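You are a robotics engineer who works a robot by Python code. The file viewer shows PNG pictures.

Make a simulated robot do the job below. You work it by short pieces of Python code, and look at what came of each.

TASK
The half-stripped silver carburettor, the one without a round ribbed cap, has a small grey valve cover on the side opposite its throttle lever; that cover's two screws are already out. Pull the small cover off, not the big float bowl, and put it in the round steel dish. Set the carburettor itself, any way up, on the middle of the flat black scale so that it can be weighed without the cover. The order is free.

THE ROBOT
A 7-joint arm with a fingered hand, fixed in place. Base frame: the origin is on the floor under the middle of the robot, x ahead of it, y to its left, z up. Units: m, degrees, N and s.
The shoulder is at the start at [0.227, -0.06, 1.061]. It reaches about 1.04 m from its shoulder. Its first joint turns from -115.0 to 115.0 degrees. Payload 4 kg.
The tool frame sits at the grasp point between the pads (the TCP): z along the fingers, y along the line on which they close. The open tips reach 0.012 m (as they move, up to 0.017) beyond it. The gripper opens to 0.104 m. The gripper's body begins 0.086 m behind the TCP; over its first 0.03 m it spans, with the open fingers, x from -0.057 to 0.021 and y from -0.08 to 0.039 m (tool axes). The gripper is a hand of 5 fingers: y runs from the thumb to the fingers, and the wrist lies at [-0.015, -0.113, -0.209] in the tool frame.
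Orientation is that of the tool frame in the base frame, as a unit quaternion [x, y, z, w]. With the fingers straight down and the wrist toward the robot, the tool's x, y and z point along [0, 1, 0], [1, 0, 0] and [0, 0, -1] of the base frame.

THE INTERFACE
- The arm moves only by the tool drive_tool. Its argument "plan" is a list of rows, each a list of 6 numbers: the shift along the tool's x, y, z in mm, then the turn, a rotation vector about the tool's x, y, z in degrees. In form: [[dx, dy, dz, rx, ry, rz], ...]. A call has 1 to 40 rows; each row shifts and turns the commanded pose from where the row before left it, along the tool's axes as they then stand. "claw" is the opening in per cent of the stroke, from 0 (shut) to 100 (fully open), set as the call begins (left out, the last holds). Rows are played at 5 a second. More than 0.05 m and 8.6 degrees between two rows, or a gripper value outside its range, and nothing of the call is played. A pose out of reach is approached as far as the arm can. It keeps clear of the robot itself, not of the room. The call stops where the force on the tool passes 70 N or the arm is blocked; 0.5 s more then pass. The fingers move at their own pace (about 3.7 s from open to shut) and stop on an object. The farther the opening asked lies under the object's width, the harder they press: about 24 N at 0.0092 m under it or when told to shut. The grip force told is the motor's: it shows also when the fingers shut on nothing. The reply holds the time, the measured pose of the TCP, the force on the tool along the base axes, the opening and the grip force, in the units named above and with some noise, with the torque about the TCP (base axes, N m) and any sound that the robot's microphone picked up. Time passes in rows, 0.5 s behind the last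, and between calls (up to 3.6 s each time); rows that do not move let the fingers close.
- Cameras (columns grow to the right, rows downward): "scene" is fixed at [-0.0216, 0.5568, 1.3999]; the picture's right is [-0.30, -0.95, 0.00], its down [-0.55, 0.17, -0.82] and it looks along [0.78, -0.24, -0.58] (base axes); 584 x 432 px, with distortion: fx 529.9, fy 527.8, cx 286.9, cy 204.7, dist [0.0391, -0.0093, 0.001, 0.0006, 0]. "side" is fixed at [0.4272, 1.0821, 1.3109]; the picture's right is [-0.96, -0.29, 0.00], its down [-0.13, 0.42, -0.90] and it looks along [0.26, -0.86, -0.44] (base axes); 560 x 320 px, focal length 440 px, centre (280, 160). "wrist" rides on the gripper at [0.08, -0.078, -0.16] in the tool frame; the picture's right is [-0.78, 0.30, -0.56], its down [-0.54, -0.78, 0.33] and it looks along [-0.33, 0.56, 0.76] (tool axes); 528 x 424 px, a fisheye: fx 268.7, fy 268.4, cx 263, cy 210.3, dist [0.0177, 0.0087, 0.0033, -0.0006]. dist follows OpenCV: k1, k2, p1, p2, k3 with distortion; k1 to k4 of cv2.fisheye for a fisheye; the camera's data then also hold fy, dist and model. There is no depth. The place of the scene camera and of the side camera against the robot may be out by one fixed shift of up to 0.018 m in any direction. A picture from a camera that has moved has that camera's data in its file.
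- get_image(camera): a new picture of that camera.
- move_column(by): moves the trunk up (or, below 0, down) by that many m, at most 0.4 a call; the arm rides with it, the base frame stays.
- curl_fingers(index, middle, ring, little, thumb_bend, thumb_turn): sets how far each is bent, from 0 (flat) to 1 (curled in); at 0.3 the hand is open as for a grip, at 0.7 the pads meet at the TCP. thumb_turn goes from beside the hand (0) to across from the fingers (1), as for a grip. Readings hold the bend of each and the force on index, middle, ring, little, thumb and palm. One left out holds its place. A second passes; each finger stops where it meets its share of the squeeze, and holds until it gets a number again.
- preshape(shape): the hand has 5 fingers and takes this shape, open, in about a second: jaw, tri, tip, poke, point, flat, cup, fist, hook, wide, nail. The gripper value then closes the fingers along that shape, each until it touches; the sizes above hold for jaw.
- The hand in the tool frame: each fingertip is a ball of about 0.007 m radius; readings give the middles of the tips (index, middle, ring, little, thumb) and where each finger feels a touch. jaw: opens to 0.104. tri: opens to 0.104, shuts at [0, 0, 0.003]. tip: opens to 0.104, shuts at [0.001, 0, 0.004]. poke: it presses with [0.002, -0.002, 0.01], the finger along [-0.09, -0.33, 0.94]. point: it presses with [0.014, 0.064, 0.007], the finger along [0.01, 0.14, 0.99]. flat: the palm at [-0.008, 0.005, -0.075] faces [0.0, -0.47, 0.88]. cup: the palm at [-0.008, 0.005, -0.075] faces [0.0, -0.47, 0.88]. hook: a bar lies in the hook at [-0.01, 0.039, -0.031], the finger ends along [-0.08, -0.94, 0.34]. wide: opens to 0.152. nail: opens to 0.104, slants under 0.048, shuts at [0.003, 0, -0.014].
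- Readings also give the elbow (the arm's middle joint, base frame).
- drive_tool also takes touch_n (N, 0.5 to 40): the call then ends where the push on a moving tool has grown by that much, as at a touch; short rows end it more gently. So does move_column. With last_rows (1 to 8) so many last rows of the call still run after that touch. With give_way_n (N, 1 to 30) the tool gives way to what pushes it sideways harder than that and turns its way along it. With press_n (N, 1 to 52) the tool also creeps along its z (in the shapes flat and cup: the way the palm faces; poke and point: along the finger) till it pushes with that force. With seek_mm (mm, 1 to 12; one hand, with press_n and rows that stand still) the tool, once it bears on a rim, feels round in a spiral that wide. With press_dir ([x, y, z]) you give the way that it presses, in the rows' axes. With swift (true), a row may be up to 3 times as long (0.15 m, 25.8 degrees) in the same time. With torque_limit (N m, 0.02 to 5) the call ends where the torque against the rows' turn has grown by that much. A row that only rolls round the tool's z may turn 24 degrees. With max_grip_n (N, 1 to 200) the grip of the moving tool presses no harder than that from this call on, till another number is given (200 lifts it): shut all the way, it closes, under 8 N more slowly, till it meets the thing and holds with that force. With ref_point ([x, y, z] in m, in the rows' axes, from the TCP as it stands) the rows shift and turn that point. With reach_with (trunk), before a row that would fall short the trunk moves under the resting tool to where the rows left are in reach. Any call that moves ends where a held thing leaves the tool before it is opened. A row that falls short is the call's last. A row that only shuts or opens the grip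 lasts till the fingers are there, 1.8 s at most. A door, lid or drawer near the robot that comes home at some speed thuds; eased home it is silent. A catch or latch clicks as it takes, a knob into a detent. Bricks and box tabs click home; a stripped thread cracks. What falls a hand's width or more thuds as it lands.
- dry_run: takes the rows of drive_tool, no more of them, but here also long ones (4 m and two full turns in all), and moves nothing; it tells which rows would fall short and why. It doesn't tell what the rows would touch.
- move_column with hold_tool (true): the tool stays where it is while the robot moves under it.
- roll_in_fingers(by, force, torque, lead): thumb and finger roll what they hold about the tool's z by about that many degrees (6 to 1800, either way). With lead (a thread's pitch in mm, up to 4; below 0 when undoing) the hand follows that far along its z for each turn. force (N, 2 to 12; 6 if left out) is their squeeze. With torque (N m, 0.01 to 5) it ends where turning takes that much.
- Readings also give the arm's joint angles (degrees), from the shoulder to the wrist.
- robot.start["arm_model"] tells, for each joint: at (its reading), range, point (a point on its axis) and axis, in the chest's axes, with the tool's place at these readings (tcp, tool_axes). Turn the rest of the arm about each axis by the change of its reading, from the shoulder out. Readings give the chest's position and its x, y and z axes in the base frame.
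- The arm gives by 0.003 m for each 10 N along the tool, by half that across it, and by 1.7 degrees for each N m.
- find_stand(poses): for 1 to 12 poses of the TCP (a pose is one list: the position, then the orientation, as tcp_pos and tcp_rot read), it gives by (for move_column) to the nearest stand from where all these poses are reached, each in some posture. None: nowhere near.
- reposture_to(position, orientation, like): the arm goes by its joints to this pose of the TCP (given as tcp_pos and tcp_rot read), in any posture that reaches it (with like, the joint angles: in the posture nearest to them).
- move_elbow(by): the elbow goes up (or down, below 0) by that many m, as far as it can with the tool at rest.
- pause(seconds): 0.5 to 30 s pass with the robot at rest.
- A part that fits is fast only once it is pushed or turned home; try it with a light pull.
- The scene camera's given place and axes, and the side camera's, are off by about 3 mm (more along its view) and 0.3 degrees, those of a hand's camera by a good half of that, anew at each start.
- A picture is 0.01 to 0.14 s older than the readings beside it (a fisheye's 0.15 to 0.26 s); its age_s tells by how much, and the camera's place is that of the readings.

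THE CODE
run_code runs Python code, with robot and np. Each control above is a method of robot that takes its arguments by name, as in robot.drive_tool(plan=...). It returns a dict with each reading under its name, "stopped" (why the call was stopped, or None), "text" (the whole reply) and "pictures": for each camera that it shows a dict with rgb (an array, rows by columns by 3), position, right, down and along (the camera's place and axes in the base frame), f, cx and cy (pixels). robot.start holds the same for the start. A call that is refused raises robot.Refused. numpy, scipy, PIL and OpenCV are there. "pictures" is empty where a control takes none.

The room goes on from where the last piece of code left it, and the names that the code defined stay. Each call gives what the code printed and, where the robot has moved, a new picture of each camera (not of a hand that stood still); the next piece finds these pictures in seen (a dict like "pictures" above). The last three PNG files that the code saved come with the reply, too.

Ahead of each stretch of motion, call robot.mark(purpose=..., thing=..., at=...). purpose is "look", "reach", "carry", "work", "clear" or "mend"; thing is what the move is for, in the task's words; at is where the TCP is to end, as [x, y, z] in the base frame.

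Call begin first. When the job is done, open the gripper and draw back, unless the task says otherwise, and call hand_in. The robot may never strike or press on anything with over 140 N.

Request:
begin()

```text
The code runs in /workdir/runs/start0.
time_s: 0.0
tcp_pos: [0.7288, -0.113, 1.0783]
tcp_rot: [0.707, 0.707, 0.0, 0.0]
force: [-0.4, 0.6, 0.1]
ft_torque: [-0.01, 0.04, -0.02]
grip_width: 0.104
grasp_force: 0.1
shape: jaw
bend: [0.3, 0.3, 0.3, 0.3, 0.3, 0.97]
finger forces: [0.0, 0.1, 0.1, 0.0, 0.0, 0.0]
fingertips: [[0.0064, 0.0578, 0.0026], [-0.0109, 0.059, 0.0045], [-0.0281, 0.0591, 0.0], [-0.043, 0.0574, -0.0193], [0.0004, -0.0594, 0.0018]]
joint angles: [65.5, 7.2, 59.3, 123.0, -4.0, 16.5, -5.1]
elbow: [0.2886, -0.1159, 1.4816]
trunk travel left (down, up): [-0.596, 0.314]
chest position: [0.228, 0.0008, 1.0613]
chest axes: [[1.0, 0.0004, -0.0008], [-0.0004, 1.0, 0.0004], [0.0008, -0.0004, 1.0]]
at 0 s; pictures: scene, wrist, side
```

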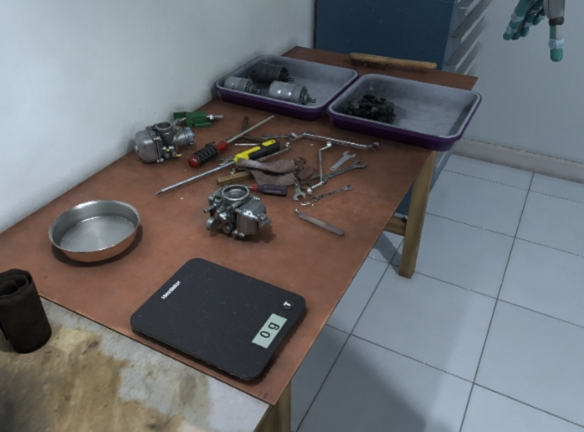

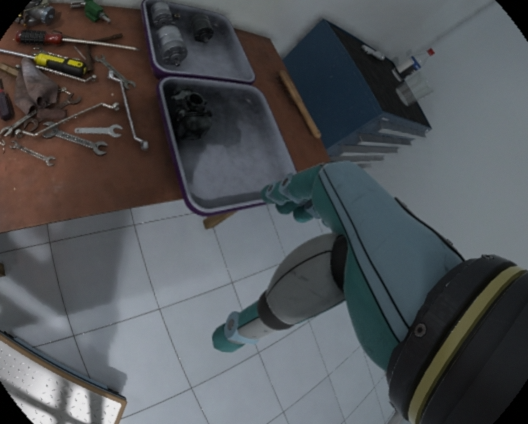

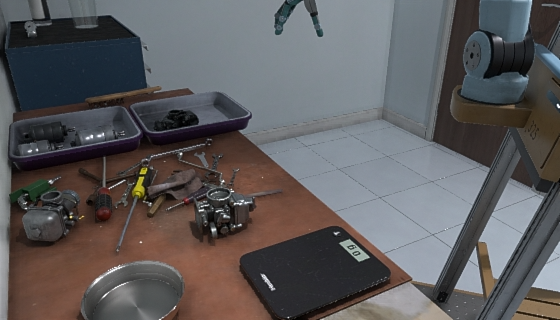

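```python
from PIL import Image
import cv2
print(robot.start.keys())
for k,v in robot.start.items():
    if k not in('pictures','text'): print(k,v)
P=robot.start['pictures']
for n,p in P.items():
    print(n,{k:v for k,v in p.items() if k!='rgb'})
def crop(p,box,s,name):
    im=Image.fromarray(p['rgb'] if isinstance(p,dict) else p).crop(box)
    im=im.resize((im.width*s,im.height*s),Image.BICUBIC); im.save(name)
crop(P['scene'],(190,165,290,255),9,'a.png')
crop(P['side'],(175,170,275,255),9,'b.png')
```

```text
dict_keys(['stopped', 'text', 'time_s', 'tcp_pos', 'tcp_rot', 'force', 'ft_torque', 'grip_width', 'grasp_force', 'shape', 'bend', 'finger forces', 'fingertips', 'joint angles', 'elbow', 'trunk travel left (down, up)', 'chest position', 'chest axes', 'pictures', 'arm_model'])
stopped None
time_s 0.0
tcp_pos [0.7288, -0.113, 1.0783]
tcp_rot [0.707, 0.707, 0.0, 0.0]
force [-0.4, 0.6, 0.1]
ft_torque [-0.01, 0.04, -0.02]
grip_width 0.104
grasp_force 0.1
shape jaw
bend [0.3, 0.3, 0.3, 0.3, 0.3, 0.97]
finger forces [0.0, 0.1, 0.1, 0.0, 0.0, 0.0]
fingertips [[0.0064, 0.0578, 0.0026], [-0.0109, 0.059, 0.0045], [-0.0281, 0.0591, 0.0], [-0.043, 0.0574, -0.0193], [0.0004, -0.0594, 0.0018]]
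joint angles [65.5, 7.2, 59.3, 123.0, -4.0, 16.5, -5.1]
elbow [0.2886, -0.1159, 1.4816]
trunk travel left (down, up) [-0.596, 0.314]
chest position [0.228, 0.0008, 1.0613]
chest axes [[1.0, 0.0004, -0.0008], [-0.0004, 1.0, 0.0004], [0.0008, -0.0004, 1.0]]
arm_model {'at': [65.46, 7.25, 59.27, 123.03, -3.96, 16.55, -5.06], 'range': [[-112.0, 112.0], [-18.0, 155.0], [-147.0, 147.0], [2.0, 147.0], [-164.0, 164.0], [-115.0, 115.0], [-172.0, 172.0]], 'point': [[-0.0008, -0.0597, -0.0994], [-0.0009, -0.0596, 0.0006], [0.0057, -0.0742, 0.1268], [0.0607, -0.1123, 0.4187], [0.1809, -0.1214, 0.3791], [0.3864, -0.1278, 0.2272], [0.4286, -0.1278, 0.1713]], 'axis': [[0.0008, -0.0004, -1.0], [0.9097, 0.4153, 0.0006], [0.0516, -0.1144, 0.9921], [0.1106, 0.988, 0.1082], [0.804, -0.025, -0.5942], [0.07, 0.9961, 0.0528], [0.6025, 0.0, -0.7981]], 'slides': [False, False, False, False, False, False, False], 'tcp': [0.5001, -0.1128, 0.0181], 'tool_axes': [[-0.0004, 1.0, -0.0004], [1.0, 0.0004, 0.0008], [0.0008, -0.0004, -1.0]]}
scene {'position': array([-0.0216,  0.5568,  1.3999]), 'right': array([-0.2985, -0.9544,  0.    ]), 'down': array([-0.552 ,  0.1726, -0.8158]), 'along': array([ 0.7786, -0.2435, -0.5784]), 'f': 529.9, 'cx': 286.9, 'cy': 204.7, 'fy': 527.8, 'dist': array([ 0.0391, -0.0093,  0.001 ,  0.0006,  0.    ]), 'model': 'radial', 'age_s': 0.09}
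wrist {'position': array([ 0.652 , -0.0338,  1.2384]), 'right': array([ 0.2979, -0.7761,  0.5559]), 'down': array([-0.7771, -0.5353, -0.331 ]), 'along': array([ 0.5544, -0.3334, -0.7625]), 'f': 268.7, 'cx': 263.0, 'cy': 210.3, 'fy': 268.4, 'dist': array([ 0.0177,  0.0087,  0.0033, -0.0006]), 'model': 'fisheye', 'age_s': 0.182}
side {'position': array([0.4272, 1.0821, 1.3109]), 'right': array([-0.9578, -0.2873,  0.    ]), 'down': array([-0.1271,  0.4239, -0.8967]), 'along': array([ 0.2576, -0.8589, -0.4426]), 'f': 439.6, 'cx': 280.0, 'cy': 160.0, 'age_s': 0.112}
at 0 s; pictures: a.png, b.png
```

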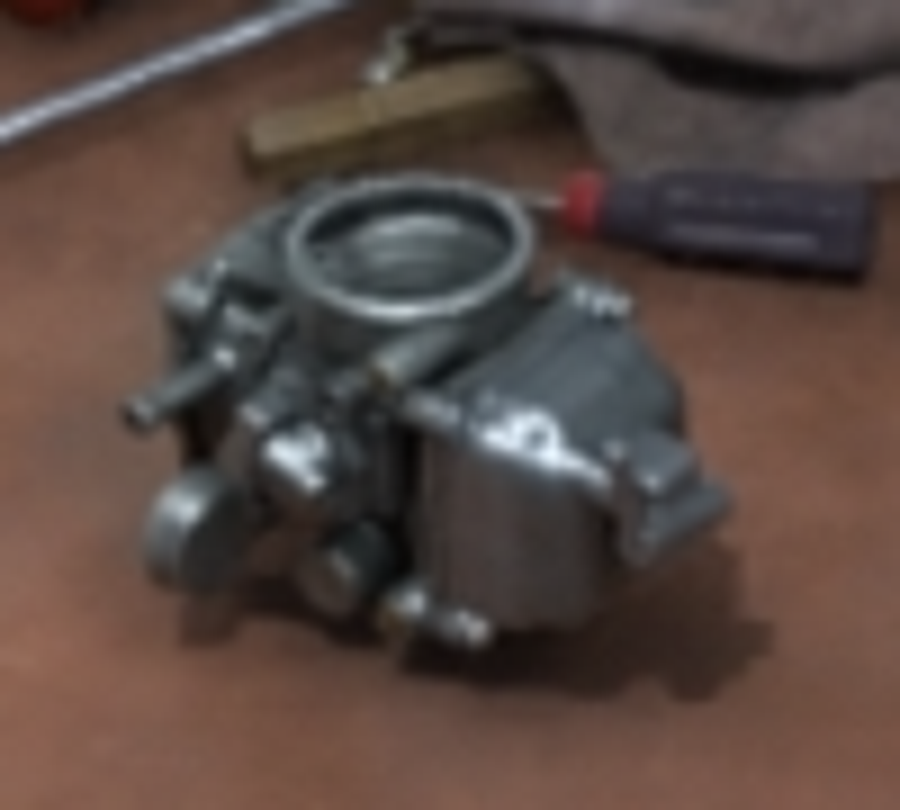

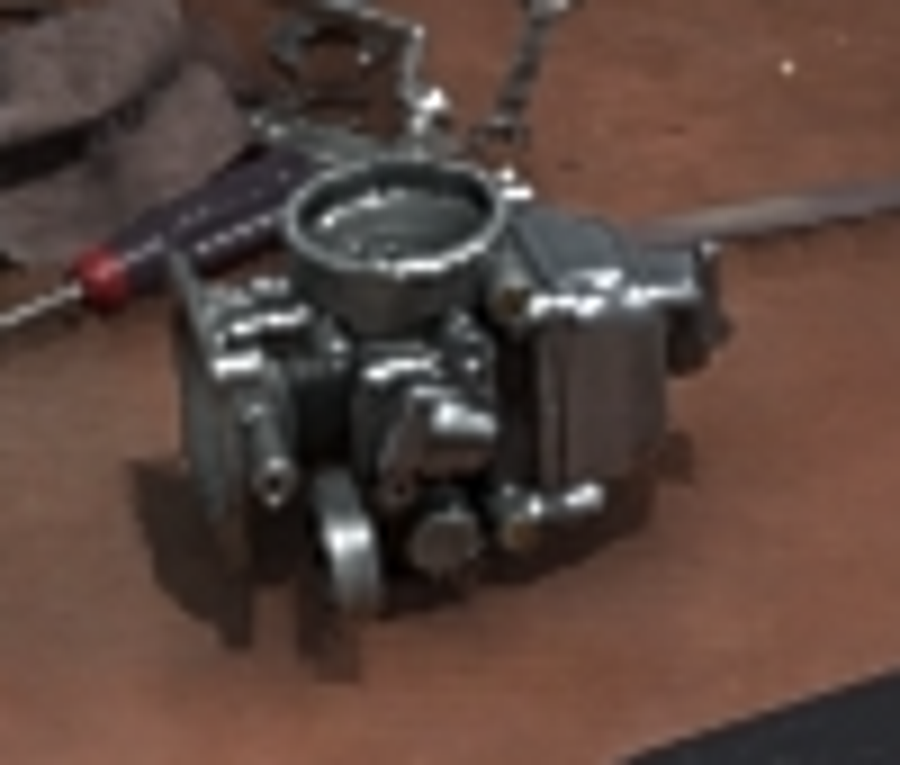

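```python
from scipy.spatial.transform import Rotation as Rot
def getp(cam):
    r=robot.get_image(camera=cam)
    return r['pictures'][cam]
def avg(cam,n=8):
    ps=[getp(cam) for _ in range(n)]
    p=dict(ps[-1]); p['rgb']=np.clip(np.mean([q['rgb'].astype(float) for q in ps],0),0,255).astype(np.uint8); return p
def Kof(p): return np.array([[p['f'],0,p['cx']],[0,p.get('fy',p['f']),p['cy']],[0,0,1.]])
def ray(p,u,v):
    K=Kof(p); pt=np.array([[[u,v]]],float)
    if p.get('model')=='fisheye':
        xd=(u-p['cx'])/p['f']; yd=(v-p['cy'])/p['fy']; td=np.hypot(xd,yd); t=td; k=p['dist']
        for _ in range(20): t=td/(1+k[0]*t**2+k[1]*t**4+k[2]*t**6+k[3]*t**8)
        c=np.array([np.sin(t)*xd/td,np.sin(t)*yd/td,np.cos(t)])
    else:
        x,y=cv2.undistortPoints(pt,K,np.array(p.get('dist',np.zeros(5)),float))[0,0]; c=np.array([x,y,1.])
    d=c[0]*np.array(p['right'])+c[1]*np.array(p['down'])+c[2]*np.array(p['along'])
    return np.array(p['position'],float),d/np.linalg.norm(d)
def proj(p,X):
    X=np.atleast_2d(X)-p['position']; c=np.stack([X@p['right'],X@p['down'],X@p['along']],1)
    if p.get('model')=='fisheye':
        r=np.hypot(c[:,0],c[:,1]); t=np.arctan2(r,c[:,2]); k=p['dist']; td=t*(1+k[0]*t**2+k[1]*t**4+k[2]*t**6+k[3]*t**8)
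        return np.stack([p['cx']+p['f']*td*c[:,0]/r,p['cy']+p['fy']*td*c[:,1]/r],1)
    return cv2.projectPoints(c,np.zeros(3),np.zeros(3),Kof(p),np.array(p.get('dist',np.zeros(5)),float))[0][:,0]
def tri(*obs):
    A=np.zeros((3,3));b=np.zeros(3);rs=[ray(*o) for o in obs]
    for o,d in rs:
        M=np.eye(3)-np.outer(d,d);A+=M;b+=M@o
    X=np.linalg.solve(A,b)
    return X,[round(float(np.linalg.norm(np.cross(X-o,d))),4) for o,d in rs]
def onz(p,u,v,z):
    o,d=ray(p,u,v); return o+d*(z-o[2])/d[2]
np.set_printoptions(precision=4,suppress=True)
r=robot.get_image(camera='scene'); print(r['text'])
S=avg('scene');D=avg('side')
r=robot.get_image(camera='scene'); print(r['text'])
def crop(p,box,s,name,g=0.75):
    a=p['rgb'] if isinstance(p,dict) else p
    a=(255*(a/255.)**g).astype(np.uint8)
    im=Image.fromarray(a).crop(box)
    im=im.resize((im.width*s,im.height*s),Image.LANCZOS); im.save(name)
crop(S,(190,165,290,255),9,'a.png')
crop(D,(175,170,275,255),9,'b.png')
crop(S,(0,0,584,432),2,'c.png')
cs=lambda u,v:(S,190+u/9-.5,165+v/9-.5)
cd=lambda u,v:(D,175+u/9-.5,170+v/9-.5)
print('bore',tri(cs(410,247),cd(397,215)))
print('nipple',tri(cs(135,412),cd(273,485)))
print('brass top',tri(cs(380,373),cd(513,300)))
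print('brass bot',tri(cs(393,620),cd(517,533)))
print('knob',tri(cs(333,577),cd(443,540)))
print('disc',tri(cs(195,530),cd(348,540)))
print('cover',tri(cs(295,460),cd(445,425)))
```

```text
taken
taken
bore (array([0.7524, 0.4112, 0.8743]), [0.0009, 0.0009])
nipple (array([0.7578, 0.4679, 0.8416]), [0.0001, 0.0001])
brass top (array([0.7206, 0.4248, 0.8674]), [0.0002, 0.0002])
brass bot (array([0.7222, 0.4253, 0.8068]), [0.0013, 0.0013])
knob (array([0.7358, 0.4346, 0.8091]), [0.0007, 0.0007])
disc (array([0.7451, 0.4595, 0.8221]), [0.0025, 0.0025])
cover (array([0.7304, 0.441 , 0.8438]), [0.0008, 0.0008])
at 0 s; pictures: a.png, b.png, c.png
```

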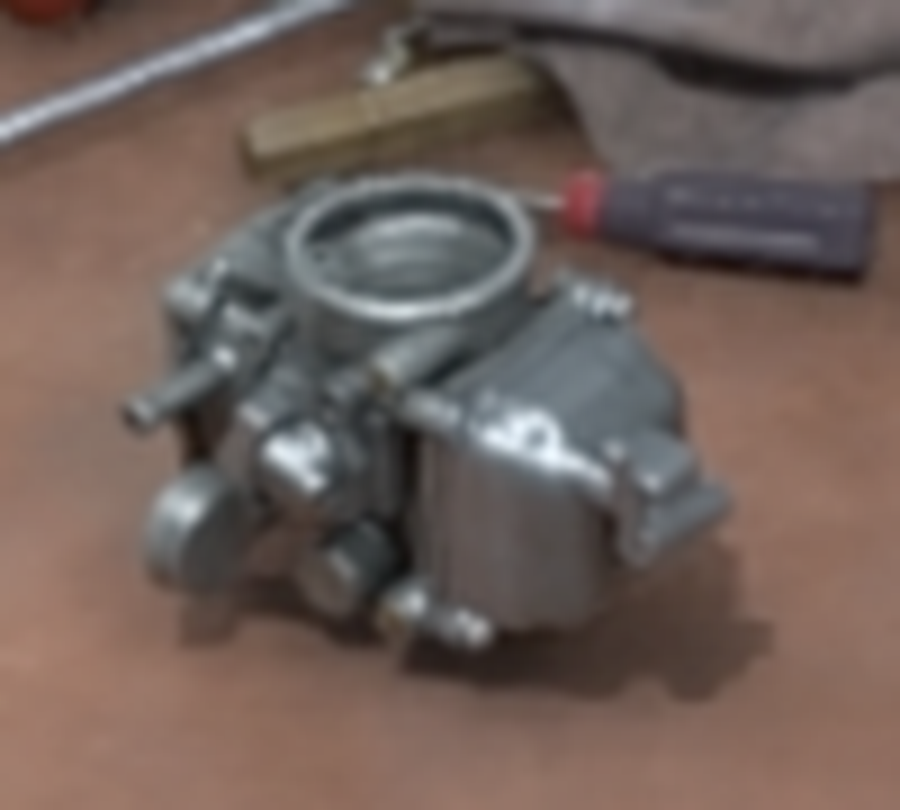

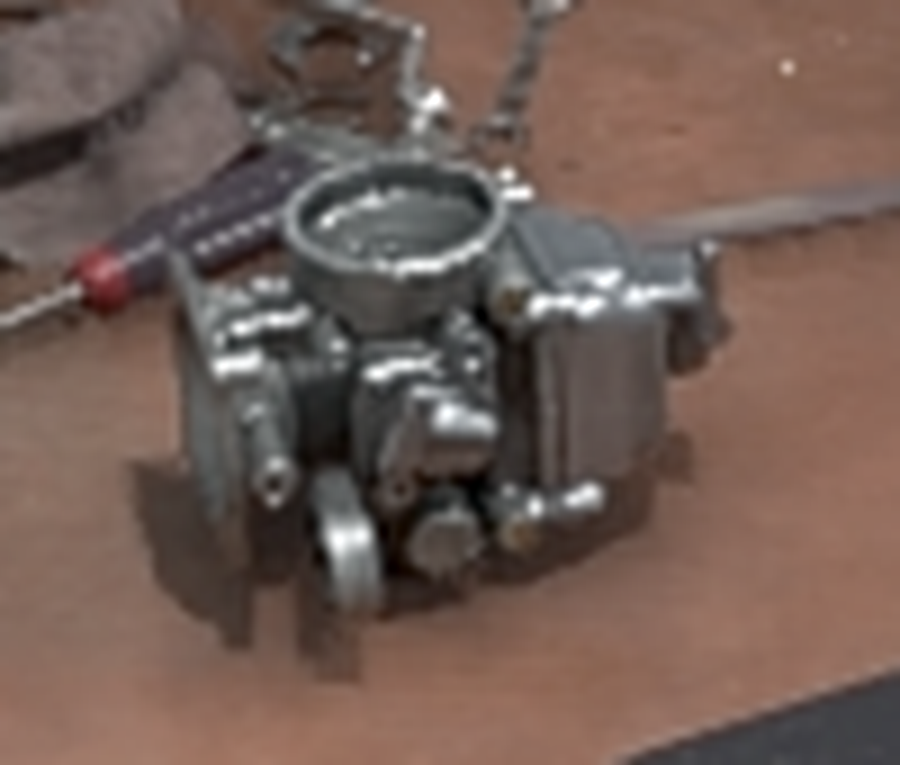

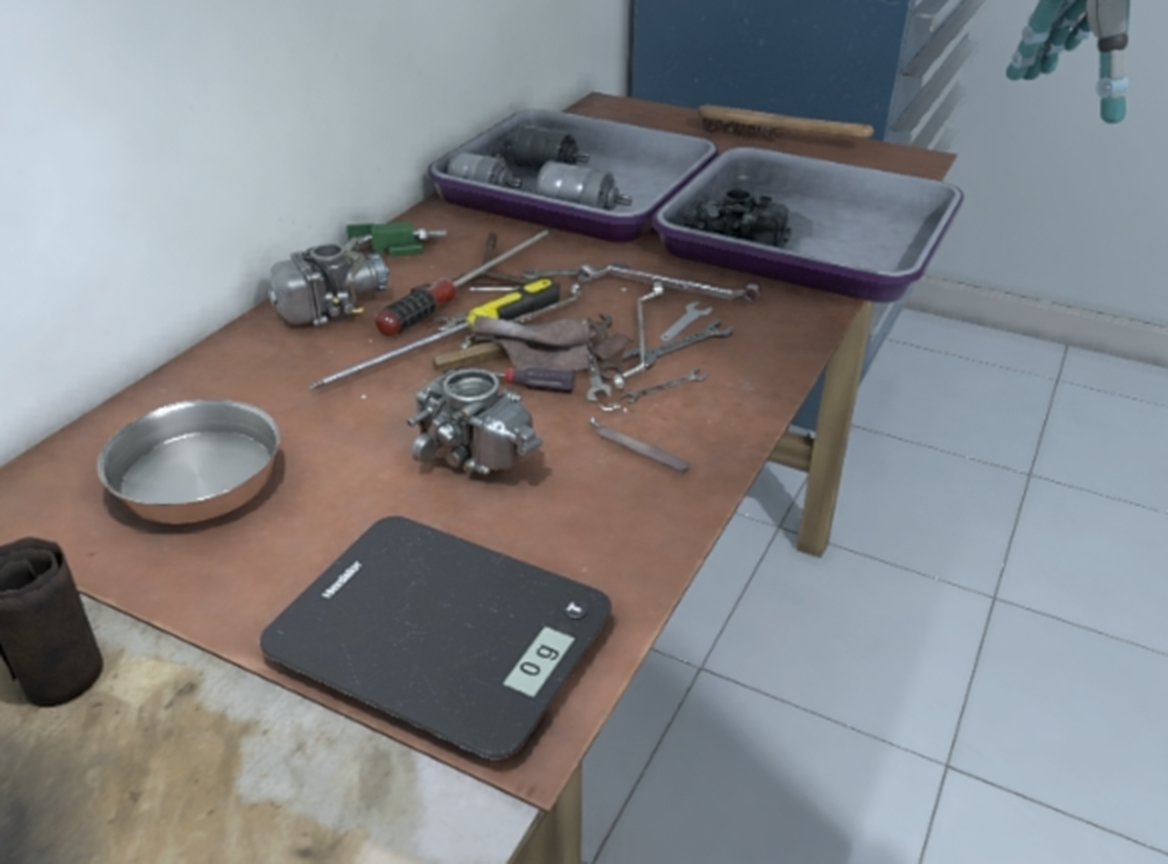

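```python
W0=avg('wrist')
crop(D,(0,0,560,320),3,'a.png')
crop(W0,(0,0,340,260),4,'b.png')
st=robot.start
R0=Rot.from_quat(st['tcp_rot']); tips=R0.apply(st['fingertips'])+st['tcp_pos']
print(tips); print(proj(S,tips)); print(proj(D,tips)); print(proj(W0,tips))
from PIL import ImageDraw
def over(p,box,s,pts,name=None,g=0.75,rad=None,lines=None):
    a=(255*(p['rgb']/255.)**g).astype(np.uint8)
    im=Image.fromarray(a).crop(box); im=im.resize((im.width*s,im.height*s),Image.LANCZOS)
    d=ImageDraw.Draw(im)
    f=lambda X:(proj(p,X)-box[:2]+.5)*s
    if pts is not None and len(pts):
      for X,q in zip(np.atleast_2d(pts),f(pts)):
        r=3 if rad is None else rad*p['f']/np.linalg.norm(X-p['position'])*s
        d.ellipse([q[0]-r,q[1]-r,q[0]+r,q[1]+r],outline=(255,0,0))
    for L in (lines or []):
        d.line([tuple(q) for q in f(np.array(L))],fill=(255,255,0))
    if name: im.save(name)
    return im
def hcat(ims,name):
    o=Image.new('RGB',(sum(i.width for i in ims),max(i.height for i in ims)));x=0
    for i in ims:o.paste(i,(x,0));x+=i.width
    o.save(name)
hcat([over(S,(490,0,584,80),7,tips,rad=.007),over(D,(260,0,340,60),9,tips,rad=.007)],'c.png')
```

```text
[[ 0.7866 -0.1066  1.0757]
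 [ 0.7878 -0.1239  1.0738]
 [ 0.7879 -0.1411  1.0783]
 [ 0.7862 -0.156   1.0976]
 [ 0.6694 -0.1126  1.0765]]
[[501.1912  43.6023]
 [508.6987  43.4308]
 [517.3541  39.9978]
 [527.752   28.8683]
 [548.0135  64.7538]]
[[279.0181  37.7343]
 [280.3924  37.2605]
 [282.0973  34.5226]
 [284.1685  26.6761]
 [321.022   39.4205]]
[[270.4066 196.1416]
 [284.9301 207.0315]
 [302.7709 215.8119]
 [329.9235 219.4402]
 [226.2135 338.0375]]
at 0 s; pictures: a.png, b.png, c.png
```

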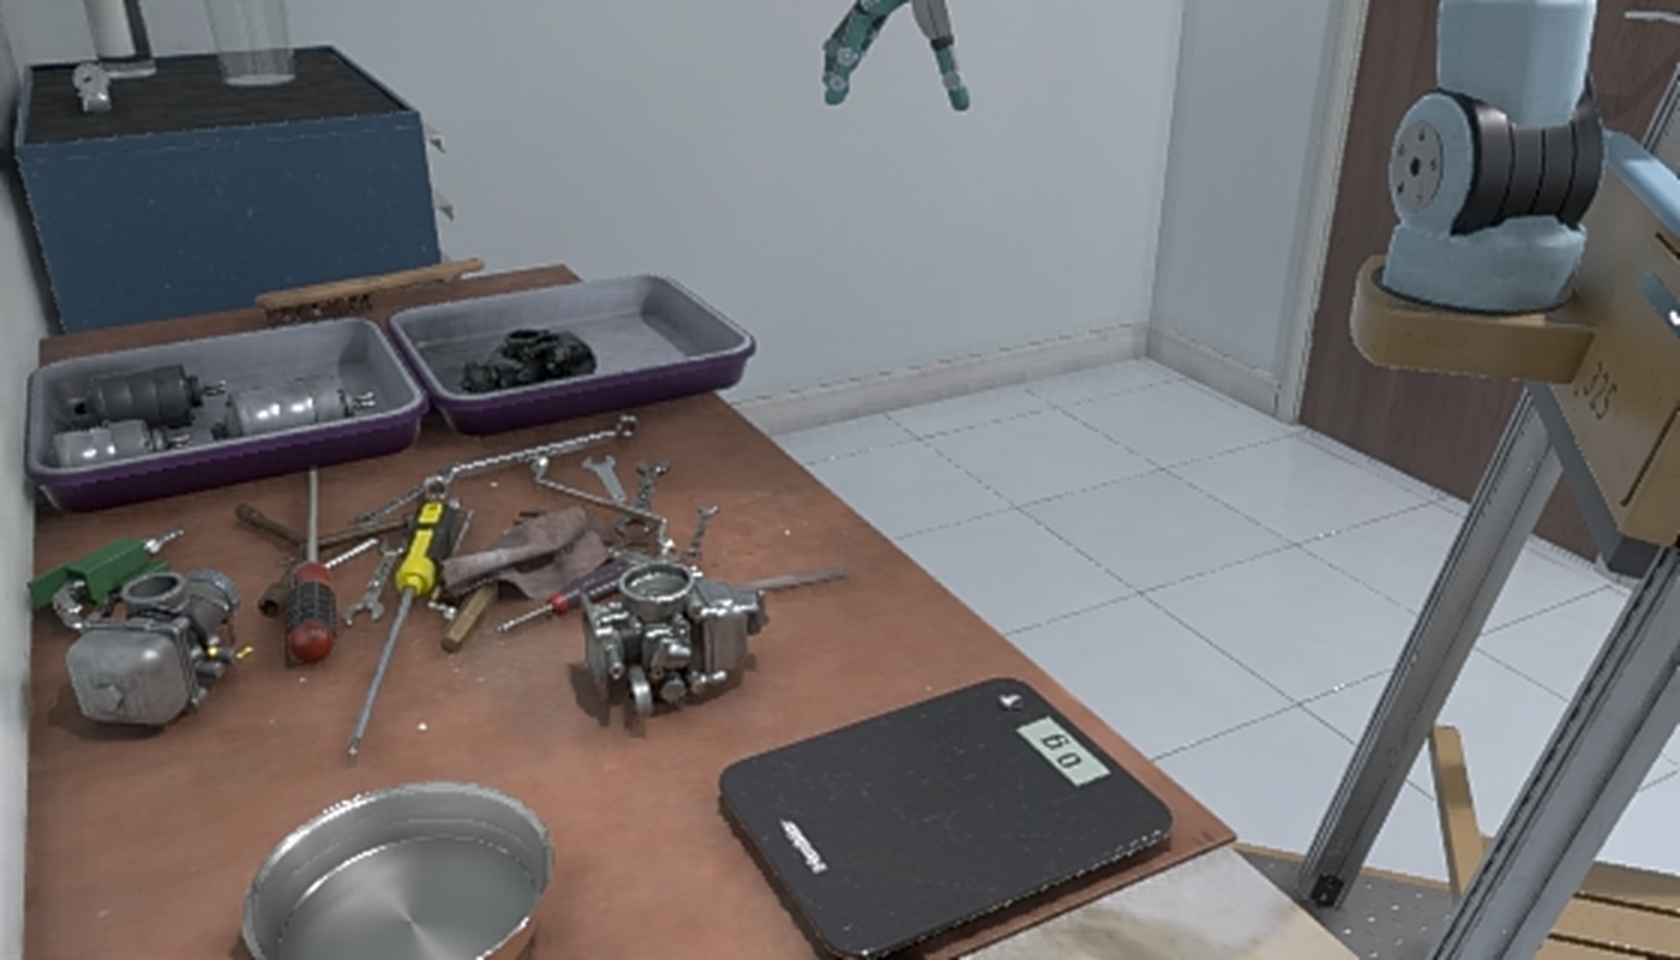

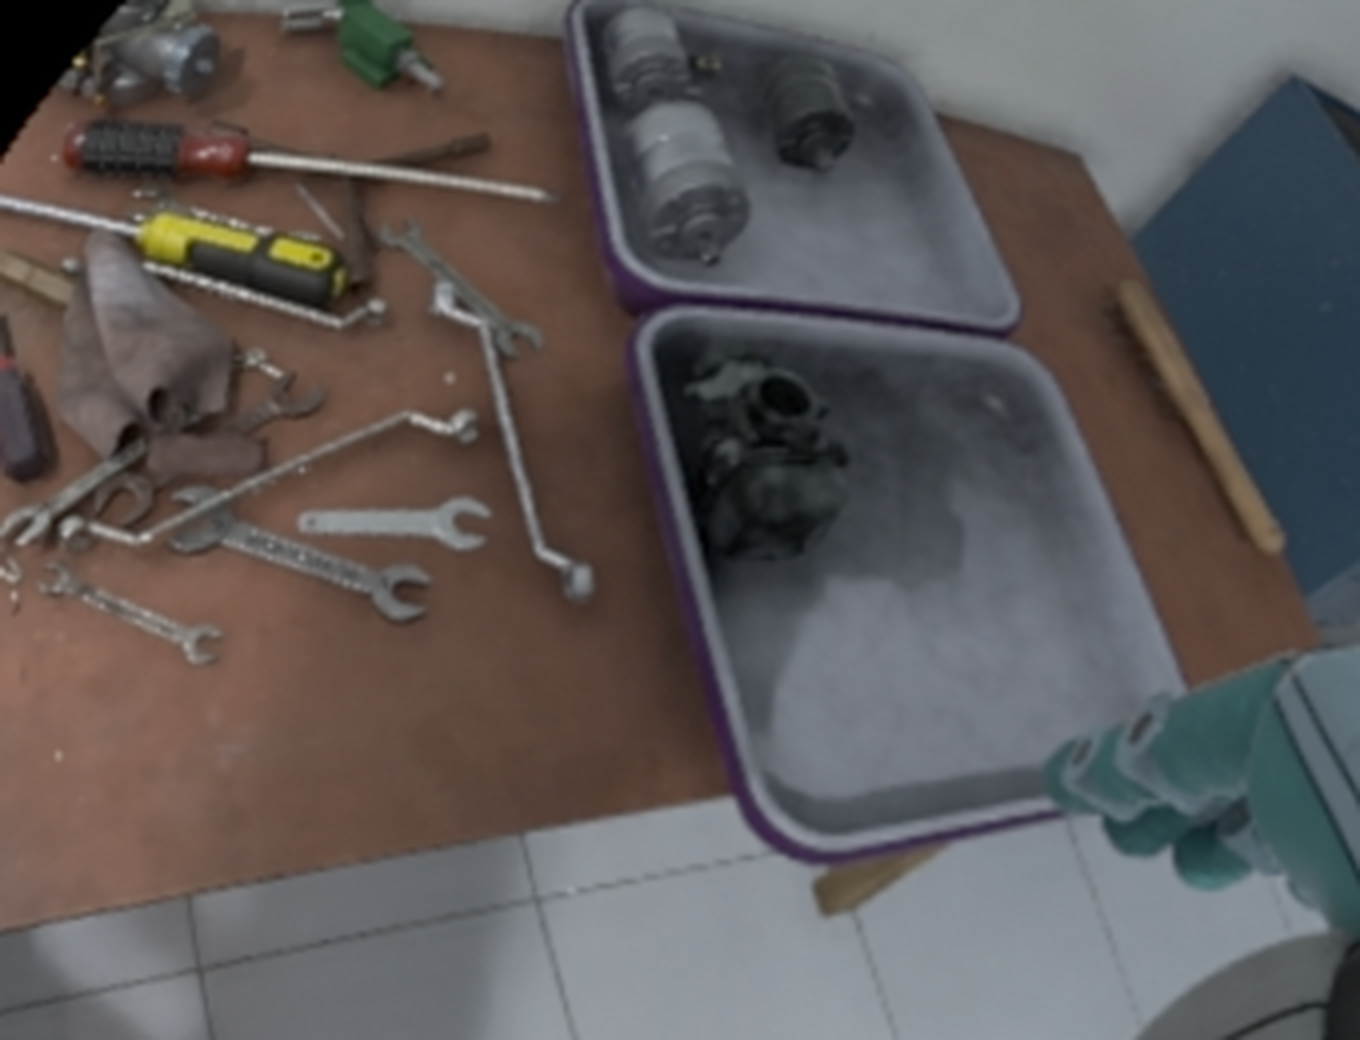

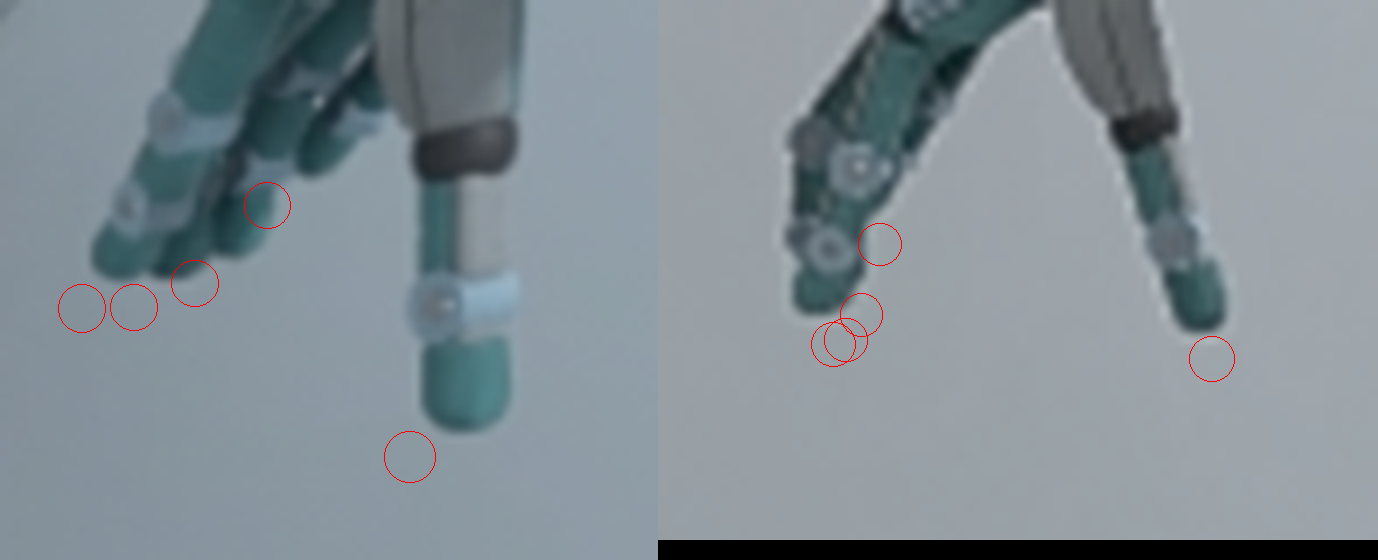

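```python
th=tri((S,490+467/7-.5,403/7-.5),(D,260+(1198-658)/9-.5,307/9-.5)); ix=tri((S,490+118/7-.5,253/7-.5),(D,260+(818-658)/9-.5,290/9-.5))
print(th,tips[4]-th[0]); print(ix,tips[0]-ix[0])
s2=lambda u,v:(S,u/2-.5,v/2-.5); d3=lambda u,v:(D,u/3-.5,v/3-.5); w4=lambda u,v:(W0,u/4-.5,v/4-.5)
F={'ring':((752,291),(627,425),(577,582)),'sdtip':((547,232),(314,468),(555,197)),'smallsp':((697,376),(708,513),(203,645)),'flatsp':((703,308),(597,463),(468,523)),'sp3':((722,331),(653,468),(405,592)),'ring2':((657,289),(540,465),(463,425)),'redend':((388,323),(311,645),(80,148))}
for k,(a,b,c) in F.items():
    X,e=tri(s2(*a),d3(*b)); o,d=ray(*w4(*c)); Y=o+d*((X-o)@d); print(k,X,e,Y-X,d)
print('corner',tri(s2(549,809),d3(1236,838)))
print('T',tri(s2(574,609),d3(1011,701)))
print('sd tip',tri(s2(311,388),d3(353,755)))
print('disp',tri(s2(546,627),d3(1046,716)),tri(s2(533,697),d3(1111,775)),tri(s2(574,638),d3(1046,716)),tri(s2(504,684),d3(1081,785)))
```

```text
(array([ 0.6777, -0.1322,  1.0863]), [0.0018, 0.0018]) [-0.0083  0.0196 -0.0098]
(array([ 0.7954, -0.1206,  1.0876]), [0.0015, 0.0015]) [-0.0088  0.014  -0.0119]
ring [0.9548 0.0356 0.8007] [0.0008, 0.0008] [-0.0133  0.0167 -0.0055] [ 0.5398  0.1605 -0.8263]
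sdtip [1.1634 0.223  0.81  ] [0.0033, 0.0033] [-0.0103  0.0064 -0.008 ] [ 0.7011  0.3683 -0.6106]
smallsp [0.8232 0.1588 0.7883] [0.0, 0.0] [-0.0133  0.0134  0.0015] [ 0.3045  0.3975 -0.8656]
flatsp [0.9587 0.0943 0.7864] [0.0012, 0.0012] [-0.017   0.0233 -0.0031] [ 0.5169  0.2701 -0.8123]
sp3 [0.9014 0.0958 0.7892] [0.0019, 0.0019] [-0.0133  0.0196 -0.0005] [ 0.4459  0.282  -0.8495]
ring2 [0.9914 0.1395 0.8011] [0.0006, 0.0006] [-0.013   0.0131 -0.0041] [ 0.5631  0.3215 -0.7613]
redend [0.9989 0.4523 0.8057] [0.0003, 0.0003] [-0.0166  0.0083 -0.0032] [ 0.448   0.6706 -0.5913]
corner (array([0.3788, 0.4491, 0.7884]), [0.0003, 0.0003])
T (array([0.5222, 0.3872, 0.8118]), [0.0008, 0.0008])
sd tip (array([0.8999, 0.5458, 0.8028]), [0.0008, 0.0008])
disp (array([0.4966, 0.4166, 0.8268]), [0.0002, 0.0002]) (array([0.4532, 0.4387, 0.8087]), [0.0004, 0.0004]) (array([0.4979, 0.3946, 0.8092]), [0.0019, 0.0019]) (array([0.4688, 0.4555, 0.8106]), [0.0005, 0.0005])
at 0 s; pictures: none, as the robot has not moved
```

```python
SH=np.array([-0.011,0.015,-0.009])
def fix(p):
    p=dict(p); p['position']=np.array(p['position'])+SH; return p
S=fix(S);D=fix(D)
a=tri(cs(435,410),cd(550,305)); b=tri(cs(597,297),cd(512,188)); print(a,b)
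d=a[0]-b[0]; print(np.degrees(np.arctan2(d[1],d[0])))
for f,pp,z in((cs,[(380,373),(470,325)],.858),(cs,[(135,412),(222,367)],.833),(cd,[(273,485),(255,410)],.833),(cs,[(643,545),(722,497)],.84)):
    A=onz(*f(*pp[0]),z);B=onz(*f(*pp[1]),z);d=A-B;print(np.degrees(np.arctan2(d[1],d[0])))
def ortho(p,z,x0,x1,y0,y1,res=0.0006):
    xs=np.arange(x1,x0,-res); ys=np.arange(y1,y0,-res)
    X,Y=np.meshgrid(xs,ys,indexing='ij'); q=proj(p,np.stack([X.ravel(),Y.ravel(),np.full(X.size,z)],1)).reshape(*X.shape,2).astype(np.float32)
    im=Image.fromarray(cv2.remap((255*(p['rgb']/255.)**.75).astype(np.uint8),q[...,0],q[...,1],cv2.INTER_CUBIC)); d=ImageDraw.Draw(im)
    for x in np.arange(np.ceil(x0*20)/20,x1,.05):
        d.line([(0,(x1-x)/res),(im.width,(x1-x)/res)],fill=(0,255,255)); d.text((2,(x1-x)/res),'%.2f'%x)
    for y in np.arange(np.ceil(y0*20)/20,y1,.05):
        d.line([((y1-y)/res,0),((y1-y)/res,im.height)],fill=(0,255,255)); d.text(((y1-y)/res,2),'%.2f'%y)
    return im
ortho(S,.801,.35,1.0,.25,.9,.0007).save('a.png'); ortho(D,.801,.35,1.0,.25,.9,.0007).save('b.png')
```

```text
(array([0.705 , 0.4303, 0.8515]), [0.001, 0.001]) (array([0.7295, 0.3915, 0.8544]), [0.0012, 0.0012])
122.22027533745084
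117.67559359654143
117.55750634293945
122.89757538049182
118.80016377279057
at 0 s; pictures: a.png, b.png
```

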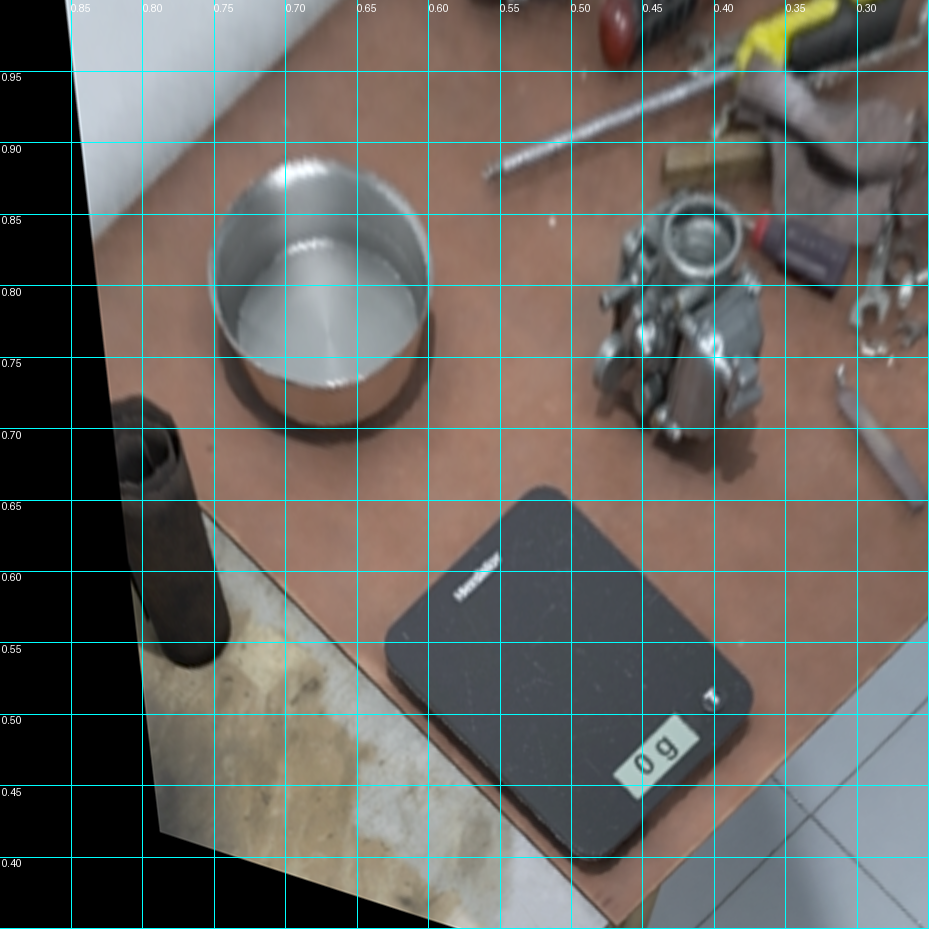

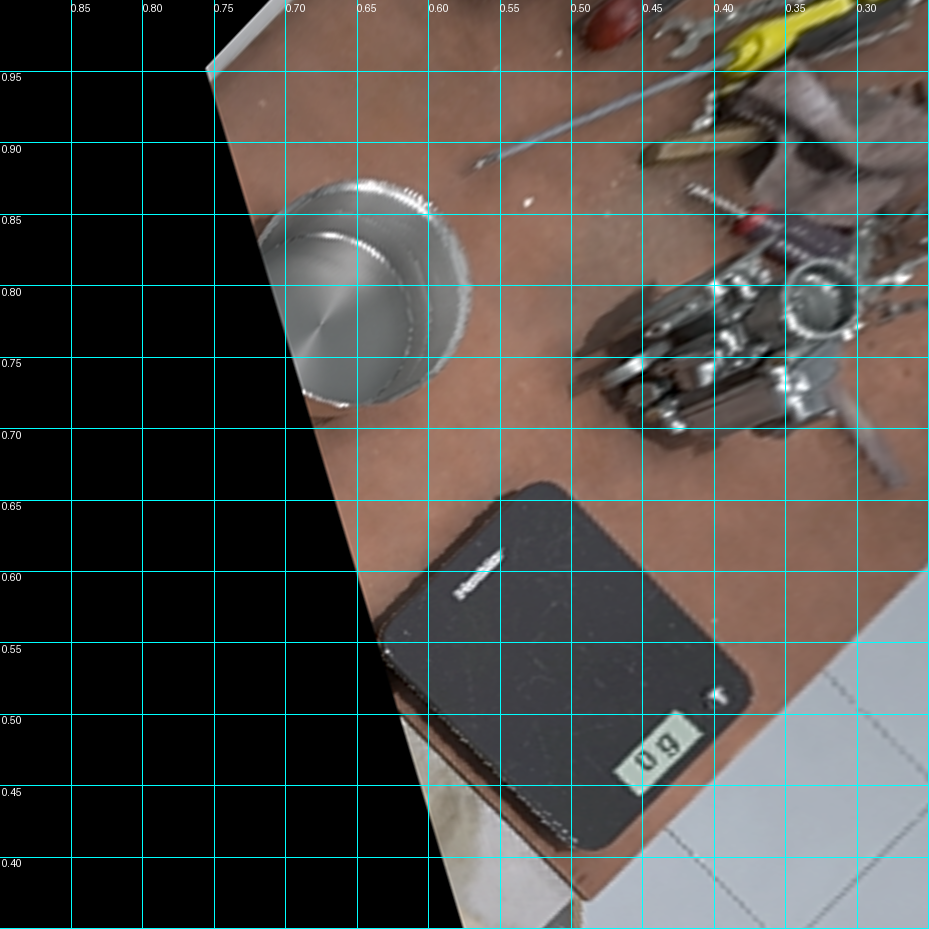

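```python
from scipy.spatial.transform import Slerp
last=dict(robot.start)
def pose(): return np.array(last['tcp_pos'],float),Rot.from_quat(last['tcp_rot'])
def show(r):
    global last
    if 'tcp_pos' in r: last=r
    print(r['text'])
def rows_from(poses,p0,R0):
    rows=[]
    for p,R in poses:
        rows.append([*(R0.inv().apply(p-p0)*1000),*(R0.inv()*R).as_rotvec(degrees=True)]); p0,R0=p,R
    return [[round(float(x),3) for x in r] for r in rows]
def path(p1,R1,via=(),step=.04,ang=7,start=None,rspan=(0,1),nmin=2):
    p0,R0=start or pose(); C=[p0,*[np.array(v,float) for v in via],np.array(p1,float)]
    t=np.linspace(0,1,400); from math import comb
    k=len(C)-1; B=sum(comb(k,i)*((1-t)**(k-i)*t**i)[:,None]*C[i] for i in range(k+1))
    s=np.r_[0,np.cumsum(np.linalg.norm(np.diff(B,axis=0),axis=1))]+t*1e-9; sl=Slerp([0,1],Rot.concatenate([R0,R1]))
    for n in range(nmin,41):
        w=np.minimum(1,np.minimum(np.arange(1,n+1),np.arange(n,0,-1))/3.); u=np.cumsum(w)/w.sum()
        ps=[(np.array([np.interp(x*s[-1],s,B[:,j]) for j in range(3)]),sl(float(np.clip((x-rspan[0])/(rspan[1]-rspan[0]),0,1)))) for x in u]
        rows=rows_from(ps,p0,R0); a=np.array(rows)
        if np.linalg.norm(a[:,:3],axis=1).max()<=step*1000 and np.linalg.norm(a[:,3:],axis=1).max()<=ang: return rows
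    raise ValueError('too long')
def frame(y,z):
    z=np.array(z,float);z/=np.linalg.norm(z);y=np.array(y,float);y=y-z*(y@z);y/=np.linalg.norm(y)
    return Rot.from_matrix(np.stack([np.cross(y,z),y,z],1))
Z=np.array([0,0,1.]); hd=lambda a:np.array([np.cos(np.radians(a)),np.sin(np.radians(a)),0])
n_=hd(120);b_=hd(210); cover=np.array([.7194,.456,.835])
t=np.radians(45); zt=-n_*np.sin(t)-Z*np.cos(t); Rg=frame(-b_,zt); ph=cover-zt*.085
rows=path(ph,Rg,via=[[.68,.42,1.08]],step=.045); print(len(rows),ph)
print(robot.dry_run(plan=rows)['text'])
```

```text
18 [0.6893 0.5081 0.8951]
every row is in reach
fingertips at the last pose, as now bent (base frame): [[0.737, 0.539, 0.889], [0.744, 0.528, 0.9], [0.749, 0.52, 0.915], [0.746, 0.522, 0.939], [0.638, 0.477, 0.894]]
at 0 s; pictures: scene, wrist, side
```

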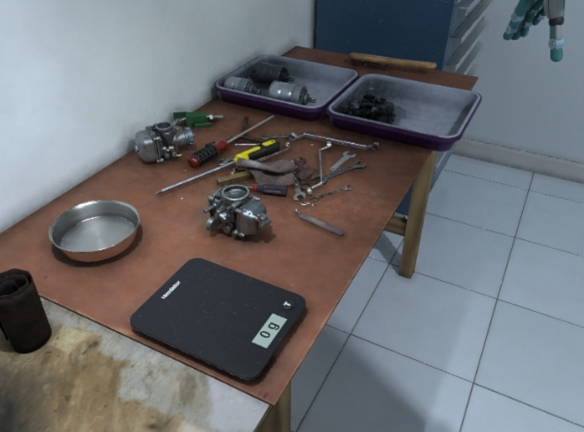

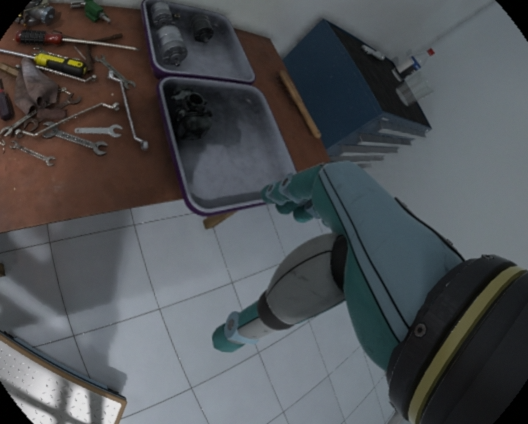

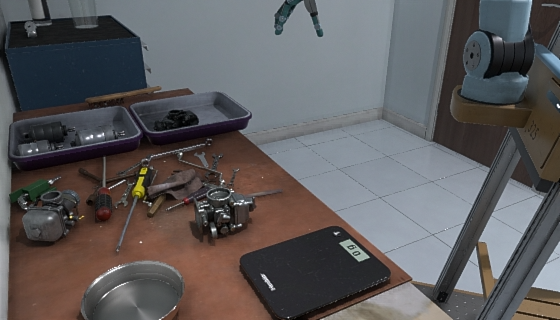

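```python
robot.mark(purpose='reach',thing='small grey valve cover',at=[float(x) for x in cover])
show(robot.preshape(shape='tip'))
rows=path(ph,Rg,via=[[.68,.42,1.08]],step=.045)
show(robot.drive_tool(plan=rows,claw=40))
```

```text
time_s: 0.9
tcp_pos: [0.7287, -0.1134, 1.0784]
tcp_rot: [0.707, 0.707, -0.001, 0.0]
force: [0.2, -1.1, 0.6]
ft_torque: [-0.02, 0.0, 0.03]
grip_width: 0.1029
grasp_force: 0.0
shape: tip
bend: [0.31, 0.9, 0.93, 0.92, 0.3, 0.97]
finger forces: [0.0, 0.1, 0.0, 0.1, 0.0, 0.0]
fingertips: [[0.0015, 0.0571, 0.0039], [-0.0085, -0.0028, -0.0419], [-0.0244, -0.0075, -0.0531], [-0.0368, -0.0085, -0.0542], [0.0004, -0.0594, 0.0018]]
joint angles: [65.5, 7.2, 59.3, 123.0, -3.9, 16.6, -5.1]
elbow: [0.2886, -0.1159, 1.4816]
trunk travel left (down, up): [-0.596, 0.314]
chest position: [0.228, 0.0007, 1.0613]
chest axes: [[1.0, 0.0, -0.0008], [0.0, 1.0, 0.0003], [0.0008, -0.0003, 1.0]]
time_s: 5.8
tcp_pos: [0.6907, 0.5092, 0.8953]
tcp_rot: [0.464, 0.799, -0.191, 0.331]
force: [0.0, -0.1, -0.3]
ft_torque: [-0.01, 0.01, -0.03]
grip_width: 0.0423
grasp_force: 0.1
shape: tip
bend: [0.54, 0.93, 0.95, 0.96, 0.55, 1.0]
finger forces: [0.0, 0.1, 0.1, 0.0, 0.0, 0.0]
fingertips: [[-0.0002, 0.0277, 0.0042], [-0.0087, -0.0024, -0.0466], [-0.0254, -0.0069, -0.055], [-0.0378, -0.0081, -0.0612], [0.0002, -0.0292, 0.0029]]
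joint angles: [-45.0, 63.1, 38.0, 71.5, -95.1, 81.1, 63.6]
elbow: [0.4867, 0.2347, 1.2247]
joints allow a turn about the tool's z of: [70.0, -100.0]
trunk travel left (down, up): [-0.596, 0.314]
chest position: [0.2277, 0.0015, 1.0614]
chest axes: [[1.0, 0.0, -0.0009], [0.0, 1.0, -0.0008], [0.0009, 0.0008, 1.0]]
at 6 s; pictures: scene, wrist, side
```

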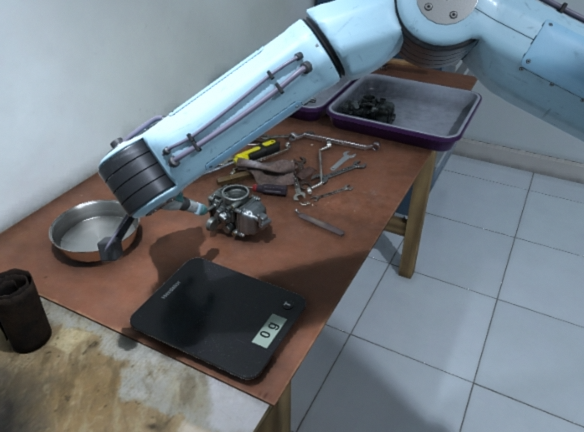

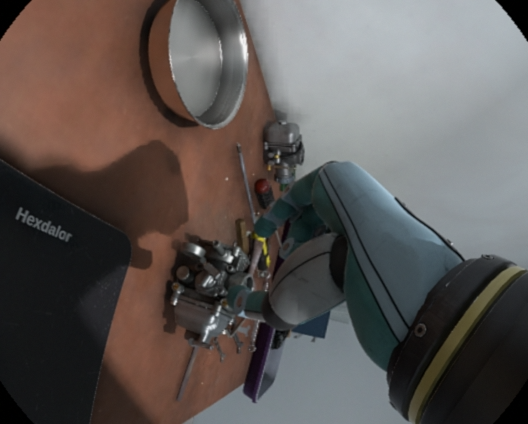

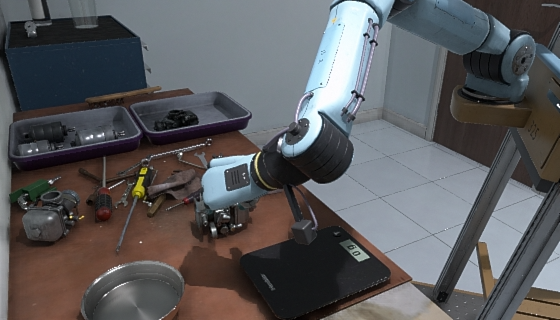

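```python
def virt(p,X,half=.06,N=900):
    o=np.array(p['position']); al=np.array(X)-o; dist=np.linalg.norm(al); al/=dist
    rt=np.cross(al,Z); rt/=np.linalg.norm(rt); dn=np.cross(al,rt); f=N/2/(half/dist)
    u,v=np.meshgrid(np.arange(N),np.arange(N)); pts=o+al+((u.ravel()-N/2)/f)[:,None]*rt+((v.ravel()-N/2)/f)[:,None]*dn
    q=proj(p,pts).reshape(N,N,2).astype(np.float32)
    return dict(rgb=cv2.remap(p['rgb'],q[...,0],q[...,1],cv2.INTER_LANCZOS4),position=o,right=rt,down=dn,along=al,f=f,cx=N/2,cy=N/2)
def sv(v,name=None,pts=None,g=.7,**k): return over(v,(0,0,v['rgb'].shape[1],v['rgb'].shape[0]),1,pts,name,g=g,**k)
W1=avg('wrist',12); S1=fix(avg('scene')); D1=fix(avg('side')); L1=dict(last)
V1=virt(W1,cover); VS=virt(S,cover); VD=virt(D,cover)
sv(V1,'a.png',[cover]); sv(VS,'b.png',[cover]); sv(VD,'c.png',[cover]); print(W1['position'])
```

```text
[0.5394 0.6185 0.9528]
at 6 s; pictures: a.png, b.png, c.png
```

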